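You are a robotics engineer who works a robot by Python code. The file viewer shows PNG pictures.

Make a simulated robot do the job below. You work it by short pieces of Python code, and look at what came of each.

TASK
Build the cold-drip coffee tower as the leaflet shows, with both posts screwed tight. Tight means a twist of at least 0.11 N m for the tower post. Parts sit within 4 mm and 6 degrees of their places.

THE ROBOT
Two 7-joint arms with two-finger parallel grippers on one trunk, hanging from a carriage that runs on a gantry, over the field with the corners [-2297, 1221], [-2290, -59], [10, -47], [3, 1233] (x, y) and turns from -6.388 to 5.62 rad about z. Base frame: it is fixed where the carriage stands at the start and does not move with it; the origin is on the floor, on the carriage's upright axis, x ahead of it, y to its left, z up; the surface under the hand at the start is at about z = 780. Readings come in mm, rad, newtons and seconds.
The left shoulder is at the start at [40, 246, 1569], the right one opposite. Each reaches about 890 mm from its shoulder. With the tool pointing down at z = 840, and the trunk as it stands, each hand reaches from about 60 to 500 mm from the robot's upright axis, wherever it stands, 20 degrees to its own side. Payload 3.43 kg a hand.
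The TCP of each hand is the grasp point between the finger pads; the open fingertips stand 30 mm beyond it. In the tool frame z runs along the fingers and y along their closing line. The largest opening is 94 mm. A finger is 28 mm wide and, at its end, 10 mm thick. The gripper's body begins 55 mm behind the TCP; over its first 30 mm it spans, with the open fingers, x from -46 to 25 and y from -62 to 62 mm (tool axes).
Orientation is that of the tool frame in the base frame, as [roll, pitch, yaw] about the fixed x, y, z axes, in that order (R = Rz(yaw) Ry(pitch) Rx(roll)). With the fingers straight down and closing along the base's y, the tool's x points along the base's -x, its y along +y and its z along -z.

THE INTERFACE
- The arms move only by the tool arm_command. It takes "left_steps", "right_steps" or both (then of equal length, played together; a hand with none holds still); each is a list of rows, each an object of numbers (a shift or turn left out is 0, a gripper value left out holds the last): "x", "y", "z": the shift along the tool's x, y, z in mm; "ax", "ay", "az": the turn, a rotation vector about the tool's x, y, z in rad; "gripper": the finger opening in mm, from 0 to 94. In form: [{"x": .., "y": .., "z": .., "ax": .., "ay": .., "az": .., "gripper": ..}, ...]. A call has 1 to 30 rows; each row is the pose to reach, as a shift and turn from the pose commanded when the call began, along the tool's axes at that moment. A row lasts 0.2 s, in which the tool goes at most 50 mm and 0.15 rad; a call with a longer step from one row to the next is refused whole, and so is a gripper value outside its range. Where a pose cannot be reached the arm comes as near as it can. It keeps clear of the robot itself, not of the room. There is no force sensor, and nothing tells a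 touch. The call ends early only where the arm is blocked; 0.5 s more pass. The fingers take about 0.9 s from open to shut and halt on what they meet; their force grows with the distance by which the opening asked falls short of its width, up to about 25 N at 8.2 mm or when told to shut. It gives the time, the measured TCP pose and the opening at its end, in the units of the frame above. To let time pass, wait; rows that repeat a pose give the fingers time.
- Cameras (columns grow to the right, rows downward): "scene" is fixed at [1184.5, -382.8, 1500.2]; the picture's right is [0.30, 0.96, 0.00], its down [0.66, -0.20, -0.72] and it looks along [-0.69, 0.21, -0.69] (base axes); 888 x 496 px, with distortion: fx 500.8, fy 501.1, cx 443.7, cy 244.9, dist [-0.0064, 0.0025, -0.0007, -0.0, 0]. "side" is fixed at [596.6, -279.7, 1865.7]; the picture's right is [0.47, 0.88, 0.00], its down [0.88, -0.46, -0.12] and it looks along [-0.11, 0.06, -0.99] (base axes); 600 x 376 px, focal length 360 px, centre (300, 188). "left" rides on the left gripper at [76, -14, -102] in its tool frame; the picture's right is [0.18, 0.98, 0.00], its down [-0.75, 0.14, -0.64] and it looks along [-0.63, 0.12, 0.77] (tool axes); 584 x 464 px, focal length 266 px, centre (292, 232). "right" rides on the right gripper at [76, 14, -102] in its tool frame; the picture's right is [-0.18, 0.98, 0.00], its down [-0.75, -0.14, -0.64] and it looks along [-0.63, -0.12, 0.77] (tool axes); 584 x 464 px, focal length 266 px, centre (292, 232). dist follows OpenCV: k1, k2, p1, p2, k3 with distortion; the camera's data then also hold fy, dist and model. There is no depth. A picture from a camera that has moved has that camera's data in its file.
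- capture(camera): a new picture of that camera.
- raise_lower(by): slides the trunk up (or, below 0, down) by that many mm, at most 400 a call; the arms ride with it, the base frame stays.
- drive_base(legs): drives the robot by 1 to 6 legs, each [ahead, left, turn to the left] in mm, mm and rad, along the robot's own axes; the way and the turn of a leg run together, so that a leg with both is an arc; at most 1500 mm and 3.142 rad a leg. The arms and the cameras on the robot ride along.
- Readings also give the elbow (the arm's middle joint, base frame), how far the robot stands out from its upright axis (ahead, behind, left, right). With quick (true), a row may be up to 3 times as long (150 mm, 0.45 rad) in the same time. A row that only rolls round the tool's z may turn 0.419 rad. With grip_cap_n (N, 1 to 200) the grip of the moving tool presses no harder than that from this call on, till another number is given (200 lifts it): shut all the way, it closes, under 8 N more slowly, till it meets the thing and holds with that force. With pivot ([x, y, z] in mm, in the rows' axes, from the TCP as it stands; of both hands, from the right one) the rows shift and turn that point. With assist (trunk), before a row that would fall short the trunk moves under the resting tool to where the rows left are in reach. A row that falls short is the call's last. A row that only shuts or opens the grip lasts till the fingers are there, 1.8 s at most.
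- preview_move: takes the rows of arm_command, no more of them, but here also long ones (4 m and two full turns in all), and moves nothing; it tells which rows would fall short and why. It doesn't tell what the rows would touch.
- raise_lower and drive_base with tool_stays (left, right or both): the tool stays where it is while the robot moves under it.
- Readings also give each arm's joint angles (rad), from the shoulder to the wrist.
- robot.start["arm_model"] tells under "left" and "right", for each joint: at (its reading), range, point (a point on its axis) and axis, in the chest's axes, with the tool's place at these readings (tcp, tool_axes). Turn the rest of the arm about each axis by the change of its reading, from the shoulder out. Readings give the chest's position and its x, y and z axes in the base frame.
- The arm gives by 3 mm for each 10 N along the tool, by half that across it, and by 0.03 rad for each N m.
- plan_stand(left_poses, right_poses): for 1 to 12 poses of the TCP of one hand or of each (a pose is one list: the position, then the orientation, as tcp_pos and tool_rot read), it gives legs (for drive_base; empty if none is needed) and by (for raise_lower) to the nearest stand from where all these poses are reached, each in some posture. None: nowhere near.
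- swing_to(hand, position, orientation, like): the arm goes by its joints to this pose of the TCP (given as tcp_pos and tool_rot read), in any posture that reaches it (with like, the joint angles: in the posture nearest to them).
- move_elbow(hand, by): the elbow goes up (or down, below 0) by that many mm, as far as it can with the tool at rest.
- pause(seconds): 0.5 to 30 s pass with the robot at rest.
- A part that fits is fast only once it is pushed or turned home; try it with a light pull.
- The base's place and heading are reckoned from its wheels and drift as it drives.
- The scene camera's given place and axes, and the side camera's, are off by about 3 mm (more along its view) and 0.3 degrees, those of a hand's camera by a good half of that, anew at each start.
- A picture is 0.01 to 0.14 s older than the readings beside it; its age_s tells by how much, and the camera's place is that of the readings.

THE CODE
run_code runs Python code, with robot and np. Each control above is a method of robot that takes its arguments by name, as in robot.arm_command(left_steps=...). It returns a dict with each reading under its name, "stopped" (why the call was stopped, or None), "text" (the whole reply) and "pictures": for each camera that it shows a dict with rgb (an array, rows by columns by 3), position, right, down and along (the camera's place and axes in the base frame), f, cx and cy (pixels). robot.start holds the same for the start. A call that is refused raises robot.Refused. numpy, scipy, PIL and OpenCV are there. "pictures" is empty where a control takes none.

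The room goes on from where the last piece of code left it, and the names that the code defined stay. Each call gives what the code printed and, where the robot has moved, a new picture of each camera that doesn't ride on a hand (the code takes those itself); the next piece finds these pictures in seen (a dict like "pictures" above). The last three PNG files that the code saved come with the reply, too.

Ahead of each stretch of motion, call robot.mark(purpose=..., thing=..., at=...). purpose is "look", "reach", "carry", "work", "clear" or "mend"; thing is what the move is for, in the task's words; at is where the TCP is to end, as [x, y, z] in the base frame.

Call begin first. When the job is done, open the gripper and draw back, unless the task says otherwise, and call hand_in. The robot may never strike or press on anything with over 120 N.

Request:
begin()

```text
The code runs in /workdir/runs/start0.
clock: 0.0
left_tcp_pos: [444.1, 133.4, 1042.9]
left_tool_rot: [-3.142, -0.002, 3.141]
left_gripper_width: 93.9
left_joint angles: [0.075, -0.017, -0.29, 1.576, 0.065, -1.653, 0.227]
left_elbow: [94.2, 230.1, 1233.5]
right_tcp_pos: [457.4, -313.7, 1073.6]
right_tool_rot: [-3.141, 0.001, 3.14]
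right_gripper_width: 93.8
right_joint angles: [0.086, 0.01, 0.166, 1.648, -0.023, -1.733, -0.145]
right_elbow: [99.8, -253.7, 1234.4]
trunk travel left (down, up): [-722.0, 59.0]
robot x, y, heading: [-0.3, -0.2, -0.002]
stands out: [503.0, 94.0, 305.0, 375.0]
chest position: [0.3, -0.1, 1568.2]
chest axes: [[1.0, 0.0, 0.0], [0.0, 1.0, 0.0], [0.0, 0.0, 1.0]]
at 0 s; pictures: scene, side
```

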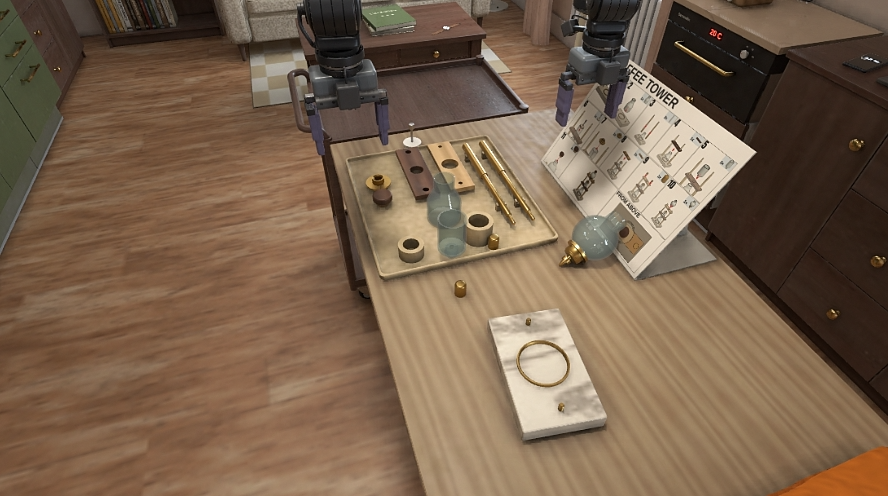

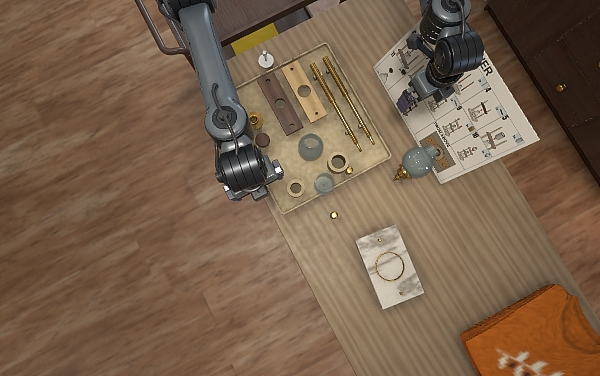

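```python
from PIL import Image
import cv2, json
def save(p,name,scale=1):
    im=Image.fromarray(p['rgb'])
    if scale!=1: im=im.resize((int(im.width*scale),int(im.height*scale)),Image.LANCZOS)
    im.save(name)
print({k:v for k,v in robot.start.items() if k not in('pictures',)})
P={}
for c in ['scene','side','left','right']:
    r=robot.capture(camera=c)
    P[c]=r['pictures'][c]
    print(c,{k:v for k,v in P[c].items() if k!='rgb'})
save(P['left'],'l.png',2);save(P['right'],'r.png',2);save(P['scene'],'s.png',2)
```

```text
{'stopped': None, 'text': 'clock: 0.0\nleft_tcp_pos: [444.1, 133.4, 1042.9]\nleft_tool_rot: [-3.142, -0.002, 3.141]\nleft_gripper_width: 93.9\nleft_joint angles: [0.075, -0.017, -0.29, 1.576, 0.065, -1.653, 0.227]\nleft_elbow: [94.2, 230.1, 1233.5]\nright_tcp_pos: [457.4, -313.7, 1073.6]\nright_tool_rot: [-3.141, 0.001, 3.14]\nright_gripper_width: 93.8\nright_joint angles: [0.086, 0.01, 0.166, 1.648, -0.023, -1.733, -0.145]\nright_elbow: [99.8, -253.7, 1234.4]\ntrunk travel left (down, up): [-722.0, 59.0]\nrobot x, y, heading: [-0.3, -0.2, -0.002]\nstands out: [503.0, 94.0, 305.0, 375.0]\nchest position: [0.3, -0.1, 1568.2]\nchest axes: [[1.0, 0.0, 0.0], [0.0, 1.0, 0.0], [0.0, 0.0, 1.0]]', 'clock': 0.0, 'left_tcp_pos': [444.1, 133.4, 1042.9], 'left_tool_rot': [-3.142, -0.002, 3.141], 'left_gripper_width': 93.9, 'left_joint angles': [0.075, -0.017, -0.29, 1.576, 0.065, -1.653, 0.227], 'left_elbow': [94.2, 230.1, 1233.5], 'right_tcp_pos': [457.4, -313.7, 1073.6], 'right_tool_rot': [-3.141, 0.001, 3.14], 'right_gripper_width': 93.8, 'right_joint angles': [0.086, 0.01, 0.166, 1.648, -0.023, -1.733, -0.145], 'right_elbow': [99.8, -253.7, 1234.4], 'trunk travel left (down, up)': [-722.0, 59.0], 'robot x, y, heading': [-0.3, -0.2, -0.002], 'stands out':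 [503.0, 94.0, 305.0, 375.0], 'chest position': [0.3, -0.1, 1568.2], 'chest axes': [[1.0, 0.0, 0.0], [0.0, 1.0, 0.0], [0.0, 0.0, 1.0]], 'arm_model': {'left': {'at': [0.07487, -0.01676, -0.28955, 1.57656, 0.06405, -1.65335, 0.22619], 'range': [[-1.15192, 2.96706], [-0.40143, 2.56563], [-2.56563, 2.56563], [0.03491, 2.51327], [-1.46608, 1.46608], [-2.00713, 2.00713], [-3.00197, 3.00197]], 'point': [[40.0, 173.2, 0.0], [40.0, 246.2, 0.0], [47.6, 244.5, -101.3], [95.2, 231.5, -335.4], [368.0, 150.2, -343.2], [443.9, 132.7, -336.8], [443.9, 132.7, -391.8]], 'axis': [[0.0, -1.0, 0.0], [0.9972, 0.0, 0.0749], [-0.0748, 0.0168, 0.9971], [-0.286, -0.9582, -0.0053], [-0.0804, 0.0185, 0.9966], [-0.2242, -0.9745, 0.0], [-0.0001, 0.0, 1.0]], 'slides': [False, False, False, False, False, False, False], 'tcp': [443.9, 132.7, -526.8], 'tool_axes': [[-1.0, 0.0, -0.0001], [0.0, 1.0, 0.0], [0.0001, 0.0, -1.0]]}, 'right': {'at': [0.08639, 0.01082, 0.1665, 1.64672, -0.02251, -1.73381, -0.14469], 'range': [[-1.15192, 2.96706], [-0.40143, 2.56563], [-2.56563, 2.56563], [0.03491, 2.51327], [-1.46608, 1.46608], [-2.00713, 2.00713], [-3.00197, 3.00197]], 'point': [[40.0, -173.2, 0.0], [40.0, -246.2, 0.0], [48.8, -247.3, -101.2], [99.9, -255.0, -334.8], [380.3, -302.3, -319.7], [456.7, -313.5, -307.0], [456.7, -313.5, -362.0]], 'axis': [[0.0, -1.0, 0.0], [-0.9963, 0.0, -0.0862], [0.0862, -0.0109, -0.9962], [-0.1661, -0.9861, -0.0036], [0.1606, -0.0234, -0.9867], [-0.1442, -0.9896, 0.0], [0.0, 0.0, -1.0]], 'slides': [False, False, False, False, False, False, False], 'tcp': [456.7, -313.5, -497.0], 'tool_axes': [[-1.0, 0.0, 0.0], [0.0, 1.0, 0.0], [0.0, 0.0, -1.0]]}}}
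scene {'position': array([1184.5, -382.8, 1500.2]), 'right': array([0.2958, 0.9553, 0.    ]), 'down': array([ 0.6602, -0.2044, -0.7228]), 'along': array([-0.6904,  0.2138, -0.6911]), 'f': 500.8, 'cx': 443.7, 'cy': 244.9, 'fy': 501.1, 'dist': array([-0.0064,  0.0025, -0.0007, -0.    ,  0.    ]), 'model': 'radial', 'age_s': 0.037}
side {'position': array([ 596.6, -279.7, 1865.7]), 'right': array([0.4658, 0.8849, 0.    ]), 'down': array([ 0.8783, -0.4623, -0.1219]), 'along': array([-0.1079,  0.0568, -0.9925]), 'f': 359.7, 'cx': 300.0, 'cy': 188.0, 'age_s': 0.031}
left {'position': array([ 366.6,  118.7, 1145.5]), 'right': array([-1.837e-01,  9.830e-01,  4.000e-04]), 'down': array([0.7546, 0.1409, 0.6409]), 'along': array([ 0.63  ,  0.118 , -0.7676]), 'f': 265.9, 'cx': 292.0, 'cy': 232.0, 'age_s': 0.043}
right {'position': array([ 382., -299., 1174.]), 'right': array([ 1.833e-01,  9.830e-01, -8.000e-04]), 'down': array([ 0.7547, -0.1402,  0.6409]), 'along': array([ 0.6299, -0.1181, -0.7676]), 'f': 265.9, 'cx': 292.0, 'cy': 232.0, 'age_s': 0.044}
at 0 s; pictures: l.png, r.png, s.png
```

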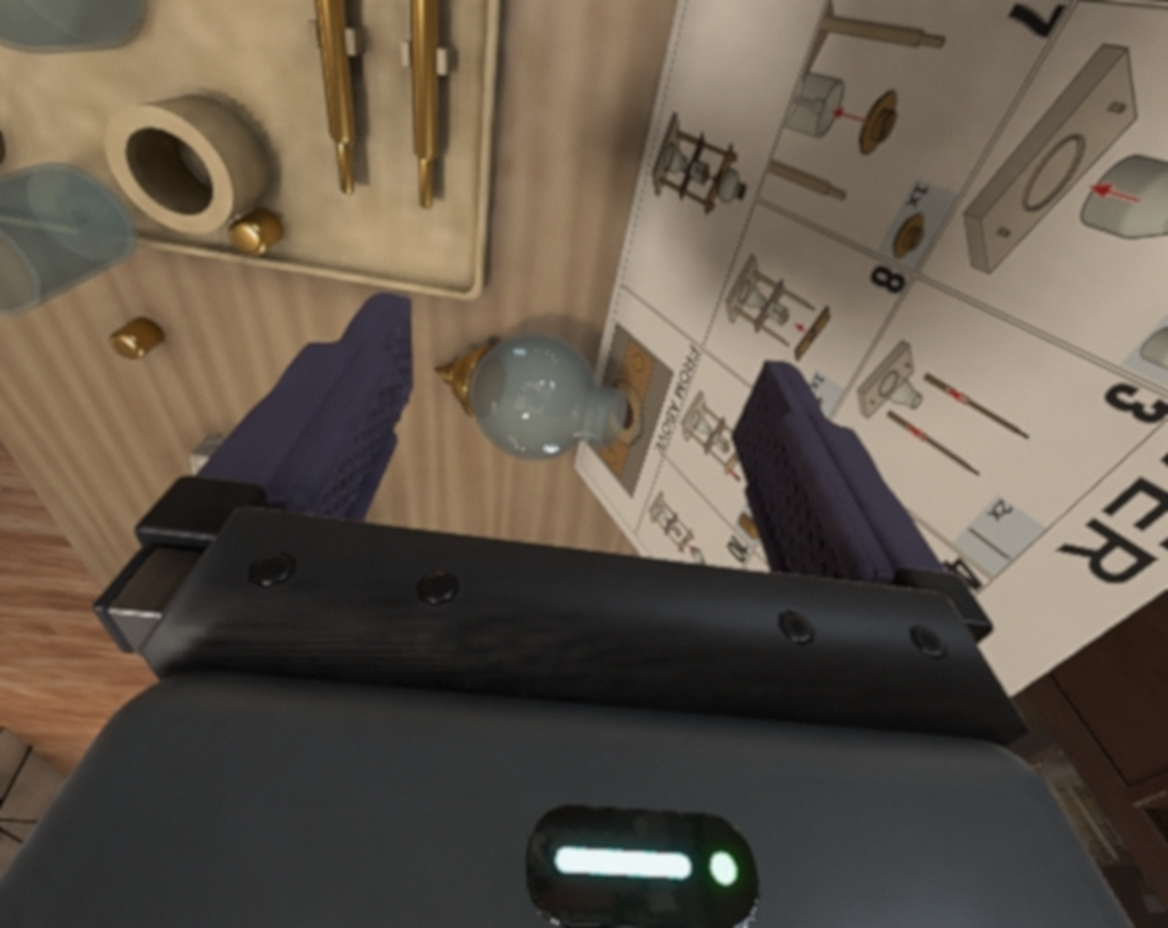

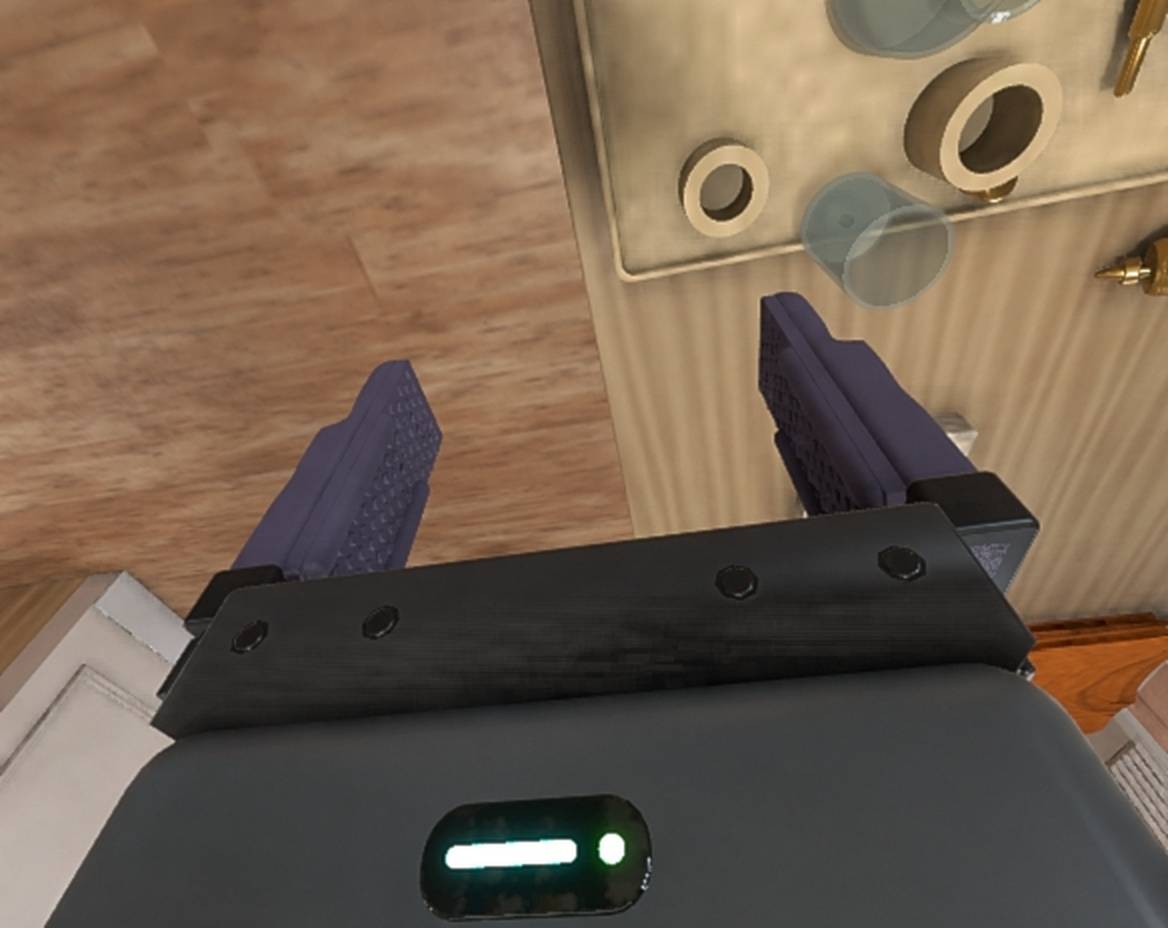

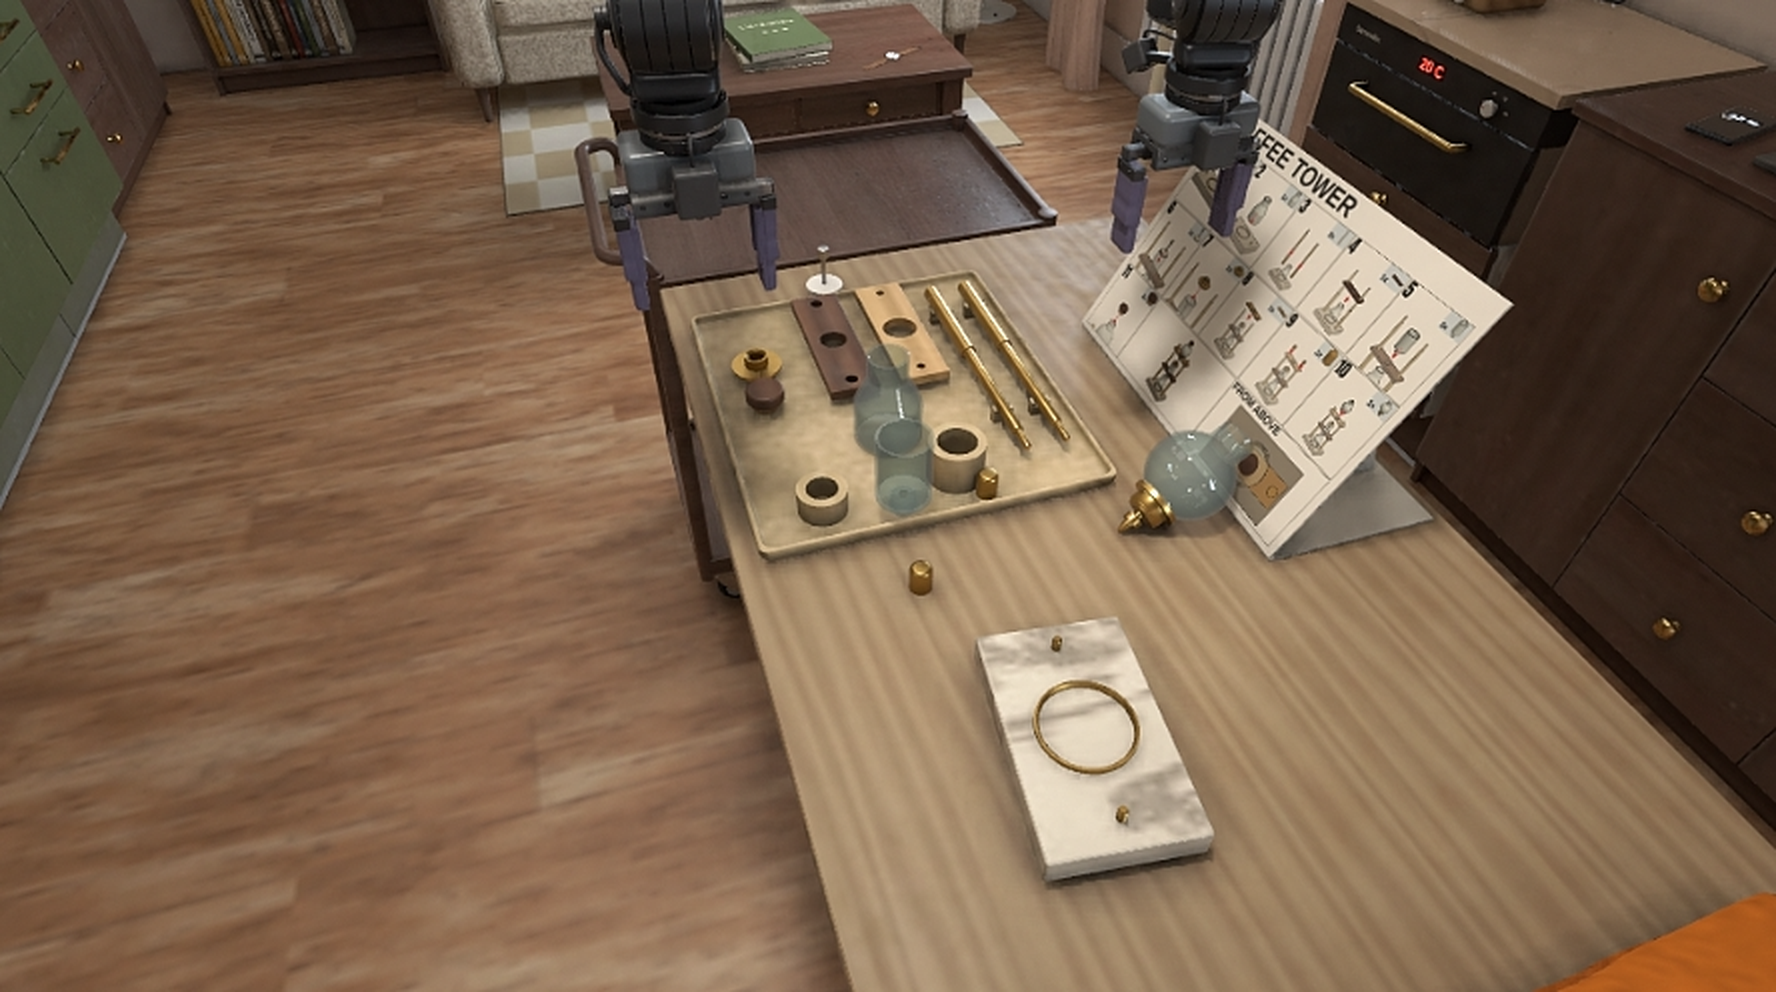

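```python
def crop(p,box,name,scale):
    im=Image.fromarray(p['rgb']).crop(box)
    im=im.resize((int(im.width*scale),int(im.height*scale)),Image.BICUBIC); im.save(name)
src=np.float32([[1248/2,116/2],[1514/2,303/2],[1272/2,558/2],[1083/2,322/2]])
W,H=1500,1100
M=cv2.getPerspectiveTransform(src,np.float32([[0,0],[W,0],[W,H],[0,H]]))
Image.fromarray(cv2.warpPerspective(P['scene']['rgb'],M,(W,H),flags=cv2.INTER_CUBIC)).save('a.png')
crop(P['scene'],(330,110,650,310),'b.png',5)
crop(P['side'],(220,10,560,320),'c.png',4)
```

```text
at 0 s; pictures: a.png, b.png, c.png
```

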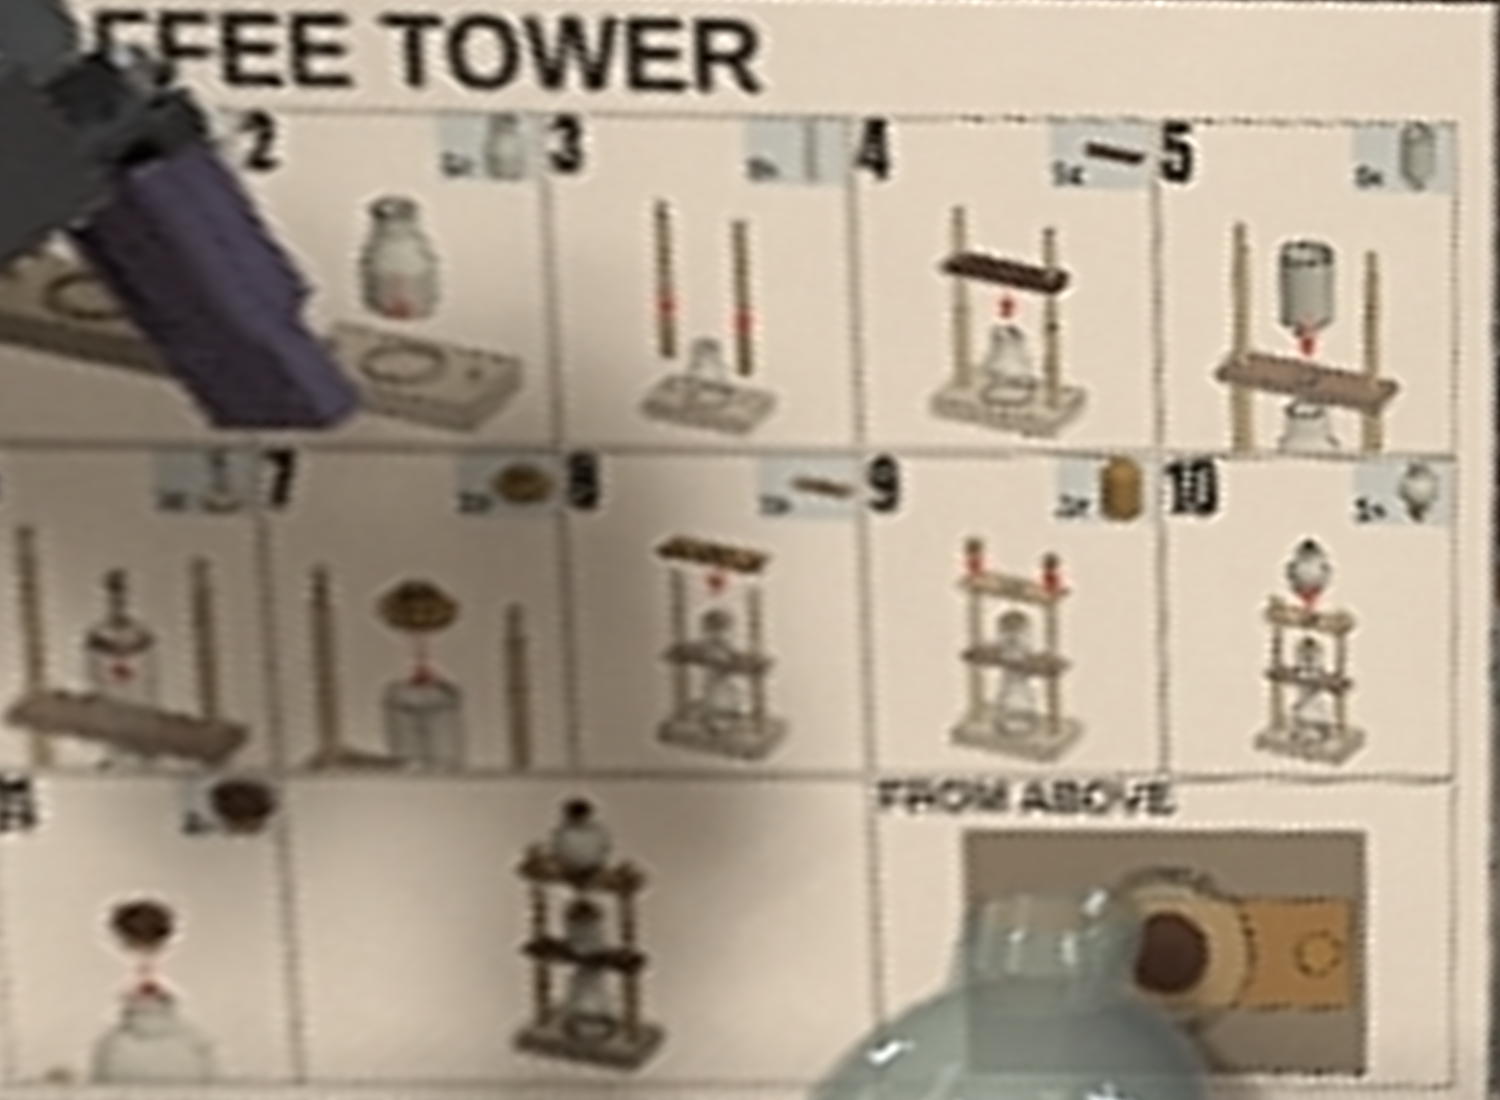

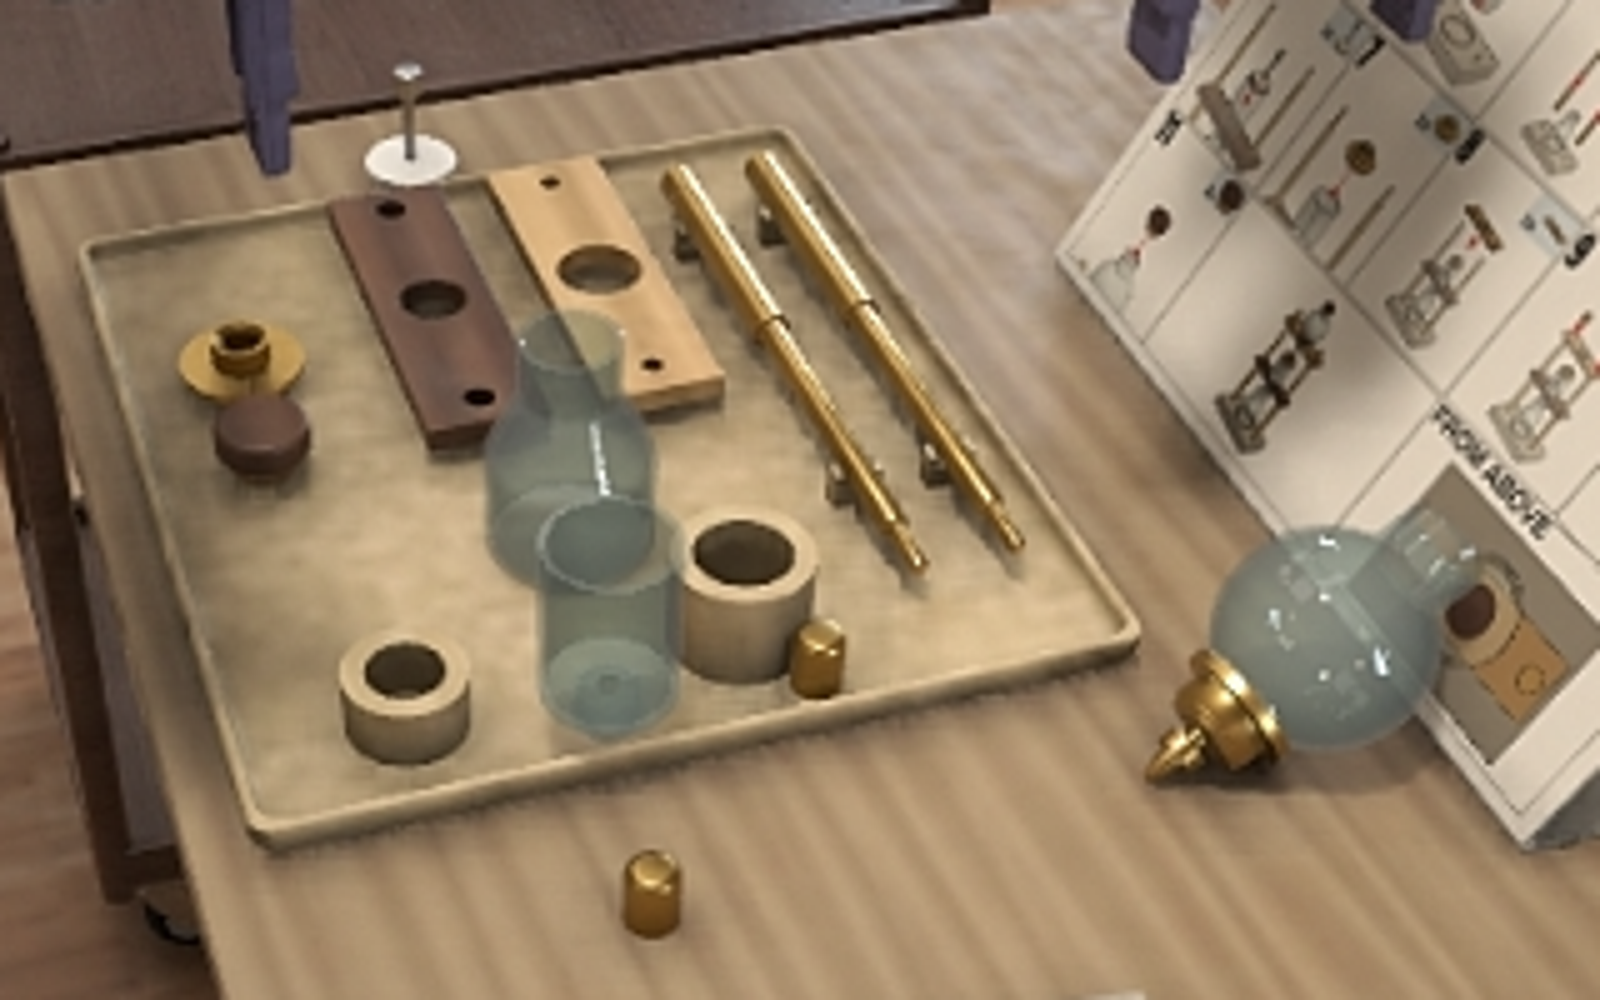

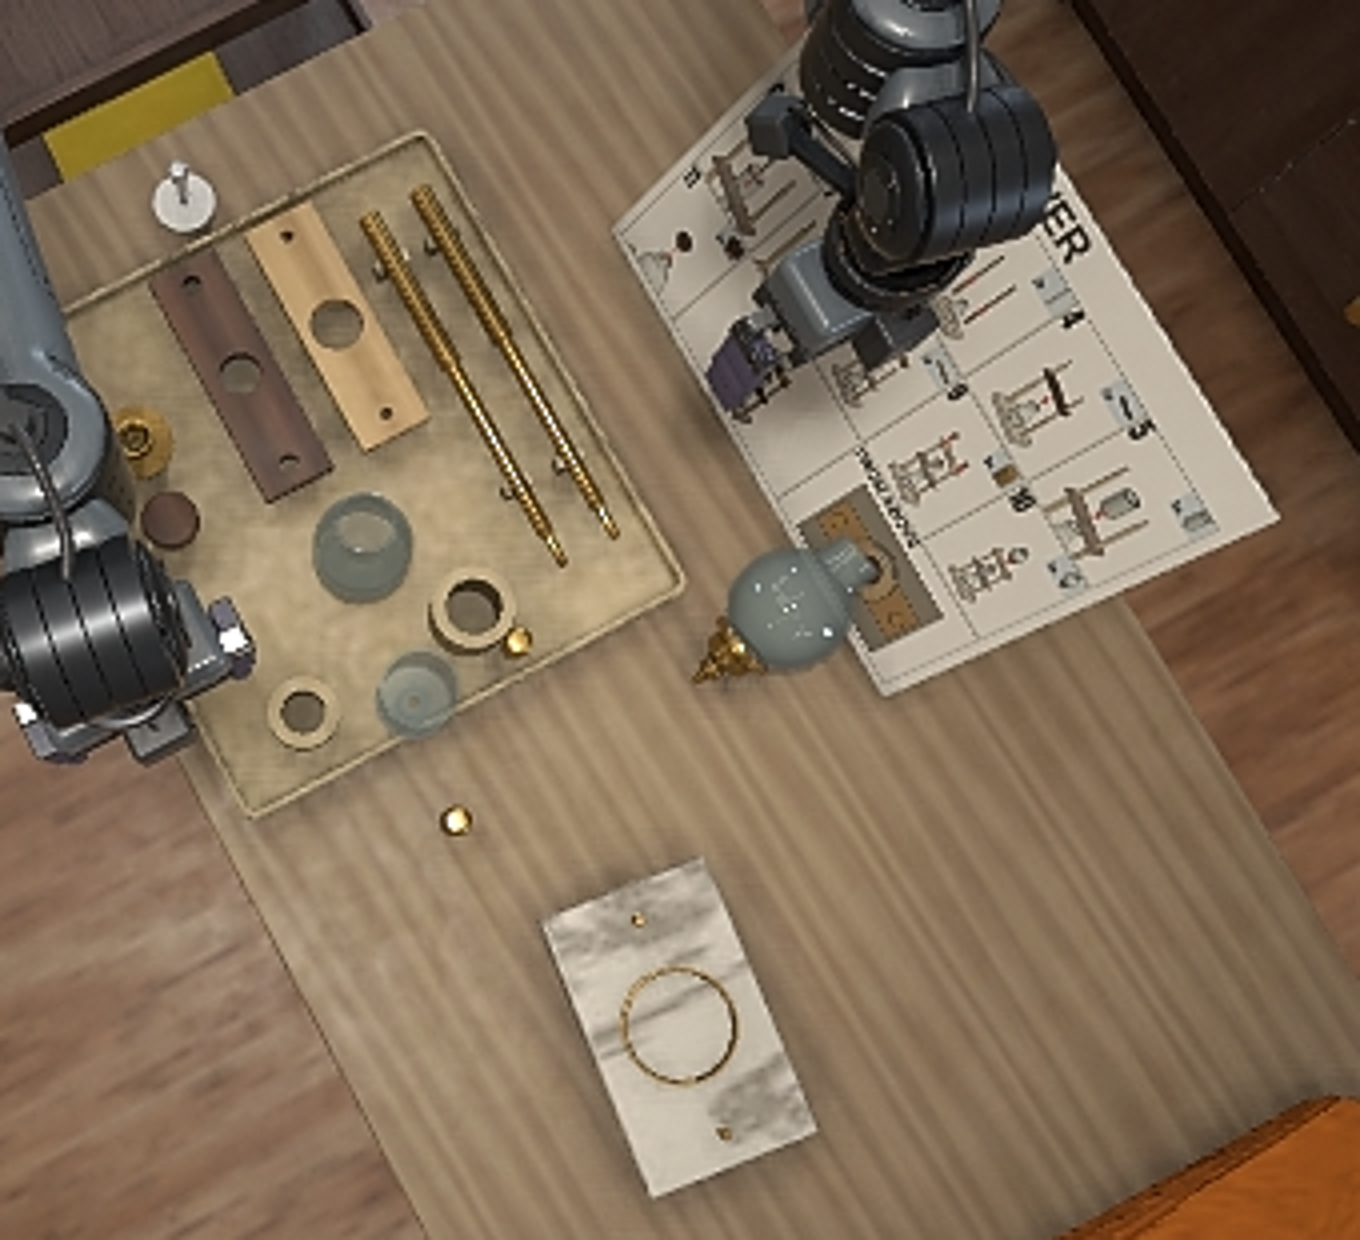

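```python
from scipy.spatial.transform import Rotation as Rot
from scipy.optimize import least_squares
np.set_printoptions(precision=1,suppress=True,linewidth=150)
def ray(p,u,v):
    fx=p['f'];fy=p.get('fy',fx)
    x=(u-p['cx'])/fx;y=(v-p['cy'])/fy
    if 'dist' in p:
        K=np.array([[fx,0,p['cx']],[0,fy,p['cy']],[0,0,1.]])
        x,y=cv2.undistortPoints(np.array([[[u,v]]],float),K,np.array(p['dist'],float))[0,0]
    d=x*np.array(p['right'])+y*np.array(p['down'])+np.array(p['along'])
    return np.array(p['position'],float),d/np.linalg.norm(d)
def onz(p,u,v,z):
    o,d=ray(p,u,v);return o+d*(z-o[2])/d[2]
def proj(p,X):
    X=np.atleast_2d(np.array(X,float))-p['position']
    x=X@p['right']/(X@p['along']);y=X@p['down']/(X@p['along'])
    if 'dist' in p:
        k1,k2,p1,p2,k3=p['dist'];r2=x*x+y*y;s=1+k1*r2+k2*r2*r2+k3*r2**3
        x,y=x*s+2*p1*x*y+p2*(r2+2*x*x),y*s+p1*(r2+2*y*y)+2*p2*x*y
    return np.stack([p['cx']+p['f']*x,p['cy']+p.get('fy',p['f'])*y],1)
def tri(obs):
    A=np.zeros((3,3));b=np.zeros(3)
    for p,u,v in obs:
        o,d=ray(p,u,v);Q=np.eye(3)-np.outer(d,d);A+=Q;b+=Q@o
    X=np.linalg.solve(A,b)
    return X,[np.round(proj(p,X)[0]-[u,v],1) for p,u,v in obs]
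S=P['scene'];D=P['side'];L0=P['left'];R0=P['right']
sb=lambda x,y:(S,330+x/5,110+y/5)
s2=lambda x,y:(S,x/2,y/2)
dc=lambda x,y:(D,220+x/4,10+y/4)
l2=lambda x,y:(L0,x/2,y/2)
r2=lambda x,y:(R0,x/2,y/2)
pts={
'stud1':[s2(1057,640),dc(638,918)],
'stud2':[s2(1123,811),dc(725,1134)],
'base c1':[s2(977,637),dc(543,921)],
'base c2':[s2(1117,618),dc(702,858)],
'base c3':[s2(1214,836),dc(817,1132)],
'base c4':[s2(1043,866),dc(652,1197)],
'cap1 top':[sb(653,868),dc(456,820),l2(130,341)],
'cap2 top':[sb(820,635),dc(517,641),l2(251,237)],
'ring small top':[sb(405,669),dc(303,712),r2(726,190)],
'ring big top':[sb(744,550),dc(474,607),r2(1002,126),l2(168,165)],
'cyl top':[sb(609,542),dc(416,694),r2(897,255)],
'cyl hole':[sb(608,682),dc(414,701),r2(846,220),l2(82,214)],
'carafe top':[sb(572,340),dc(367,524)],
'globe c':[sb(1326,640),dc(789,608),l2(532,397)],
'globe tip':[sb(1147,778),dc(696,682),l2(437,372),r2(1096,274)],
'globe mouth':[sb(1445,540),dc(862,560),l2(625,418)],
'post1 tip':[sb(920,570),dc(562,563),l2(348,192),r2(1121,94)],
'post2 tip':[sb(1018,547),dc(614,536),l2(426,206)],
'post1 end':[sb(673,172),dc(370,216)],
'post2 end':[sb(757,157),dc(421,189)],
'post1 step':[sb(772,322),dc(451,364)],
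'post2 step':[sb(861,308),dc(502,337)],
'dark h1':[sb(391,208),dc(191,285)],
'dark hc':[sb(433,298),dc(240,373)],
'dark h2':[sb(479,397),dc(289,461)],
'light h1':[sb(550,182),dc(287,237)],
'light hc':[sb(599,268),dc(337,324)],
'light h2':[sb(652,364),dc(386,413)],
'filter top':[sb(408,71),dc(179,168)],
'filter disc':[sb(411,159),dc(184,202)],
'lid top':[sb(240,335),dc(134,436)],
'stopper':[sb(262,425),dc(169,519)],
'tray c':[sb(1135,635),dc(683,585),l2(478,293)],
'tray c2':[sb(262,835),dc(253,815),r2(626,277)],
'leaflet c':[s2(1272,557),dc(886,696),l2(575,467)],
'leaflet c2':[s2(1083,322),dc(612,232)],
'leaflet top':[s2(1514,303),dc(1279,518)],
}
for k,o in pts.items():
    X,e=tri(o);print(k,X,*e)
```

```text
stud1 [721.8 -87.  816.6] [ 0.5 -0. ] [-0.3  0. ]
stud2 [ 882.6 -106.6  818.1] [0.3 0. ] [-0.1  0. ]
base c1 [ 692.5 -148.   808. ] [ 0.6 -0.1] [-0.4  0.1]
base c2 [707.2 -21.6 804.9] [ 0.2 -0. ] [-0.1  0. ]
base c3 [915.2 -46.  805.6] [ 0.7 -0. ] [-0.3  0. ]
base c4 [ 899.1 -174.2  805.3] [ 1.7 -0.2] [-0.9  0.2]
cap1 top [ 597.5 -166.8  800.9] [0.6 0.8] [-0.1 -0.5] [-1.4  0.1]
cap2 top [502.8 -63.7 808.2] [0.5 0.5] [ 0.2 -0.1] [-1.7 -0.9]
ring small top [ 476.7 -230.1  814.5] [ 0.7 -0.3] [ 0.2 -0. ] [-1.7  0.1]
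ring big top [466.6 -84.6 831.2] [ 0.5 -0.3] [-0.2 -0.5] [-2.  -0.8] [0.9 2.8]
cyl top [ 507.8 -157.   887.1] [ 0.2 -0. ] [ 0.5 -1.1] [-3.4  2.2]
cyl hole [ 507.3 -154.6  813.4] [ 1.1 -0.2] [-0.1  0. ] [-1.3 -1.2] [-0.6  1. ]
carafe top [ 389.8 -134.7  892.9] [ 0.3 -0. ] [-0.2  0. ]
globe c [576.7 120.9 822.4] [ 0.  -0.4] [-0.1  0.4] [ 0.5 -0.2]
globe tip [592.3  44.5 783. ] [ 1.4 -0.6] [-0.3  0.4] [-0.5 -0.8] [-0.6  0. ]
globe mouth [566.2 179.  848. ] [2.2 1. ] [ 0.1 -1.7] [-3.9 -0.2]
post1 tip [468.5  -4.2 802.6] [ 0.7 -0.9] [0.5 0.7] [-0.7 -0.2] [-1.6 -1.8]
post2 tip [467.1  40.8 800.9] [ 0.2 -0.2] [0.2 0.4] [-0.5 -1.2]
post1 end [157.1  -7.  807.8] [ 0.9 -0.1] [-0.7  0.2]
post2 end [156.   38.6 807.4] [ 0.8 -0.1] [-0.6  0.2]
post1 step [290.9  -5.8 806.4] [ 0.1 -0. ] [-0. -0.]
post2 step [289.4  39.9 803.8] [0. 0.] [-0. -0.]
dark h1 [ 141.1 -152.5  804.2] [ 0. -0.] [-0. -0.]
dark hc [ 221.  -151.7  803.5] [ 0.2 -0. ] [-0.1  0. ]
dark h2 [ 299.3 -150.7  801.4] [ 0.3 -0. ] [-0.2  0.1]
light h1 [140.7 -69.  803.3] [ 0.1 -0. ] [-0.1  0. ]
light hc [221.  -68.1 803.7] [ 0.3 -0. ] [-0.3  0.1]
light h2 [300.8 -67.9 802.8] [ 0.3 -0. ] [-0.2  0. ]
filter top [  67.7 -122.6  835.2] [ 0.3 -0. ] [-0.2  0. ]
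filter disc [  68.5 -123.9  783.7] [ 0.1 -0. ] [-0.1  0. ]
lid top [ 229.  -246.5  807.8] [ 0.3 -0. ] [-0.2  0.1]
stopper [ 299.1 -251.7  808.4] [0.1 0. ] [-0. -0.]
tray c [521.6  72.3 788.4] [0.8 0.1] [-0.1 -0.1] [-0.9 -0.5]
tray c2 [ 526.5 -298.8  791.9] [ 1.7 -0.7] [0.1 0.5] [-2.3 -0.5]
leaflet c [668.4 167.4 783.5] [ 0.2 -0.2] [-0.1  0.2] [ 0.1 -0. ]
leaflet c2 [247.6 165.2 781.5] [0. 0.] [-0. -0.]
leaflet top [ 667.4  318.  1042.2] [ 0.3 -0.1] [-0.1 -0. ]
at 0 s; pictures: none, as the robot has not moved
```

```python
def crops(items,name,scale,cols=3):
    ims=[]
    for p,box in items:
        im=Image.fromarray(p['rgb']).crop(box)
        ims.append(im.resize((int(im.width*scale),int(im.height*scale)),Image.BICUBIC))
    w=max(i.width for i in ims);h=max(i.height for i in ims)
    rows=(len(ims)+cols-1)//cols
    o=Image.new('RGB',(w*min(cols,len(ims)),h*rows))
    for k,i in enumerate(ims):o.paste(i,((k%cols)*w,(k//cols)*h))
    o.save(name)
crop(S,(415,165,515,270),'a.png',12)
crop(R0,(380,0,584,170),'b.png',7)
crop(L0,(130,0,340,250),'c.png',5)
```

```text
at 0 s; pictures: a.png, b.png, c.png
```

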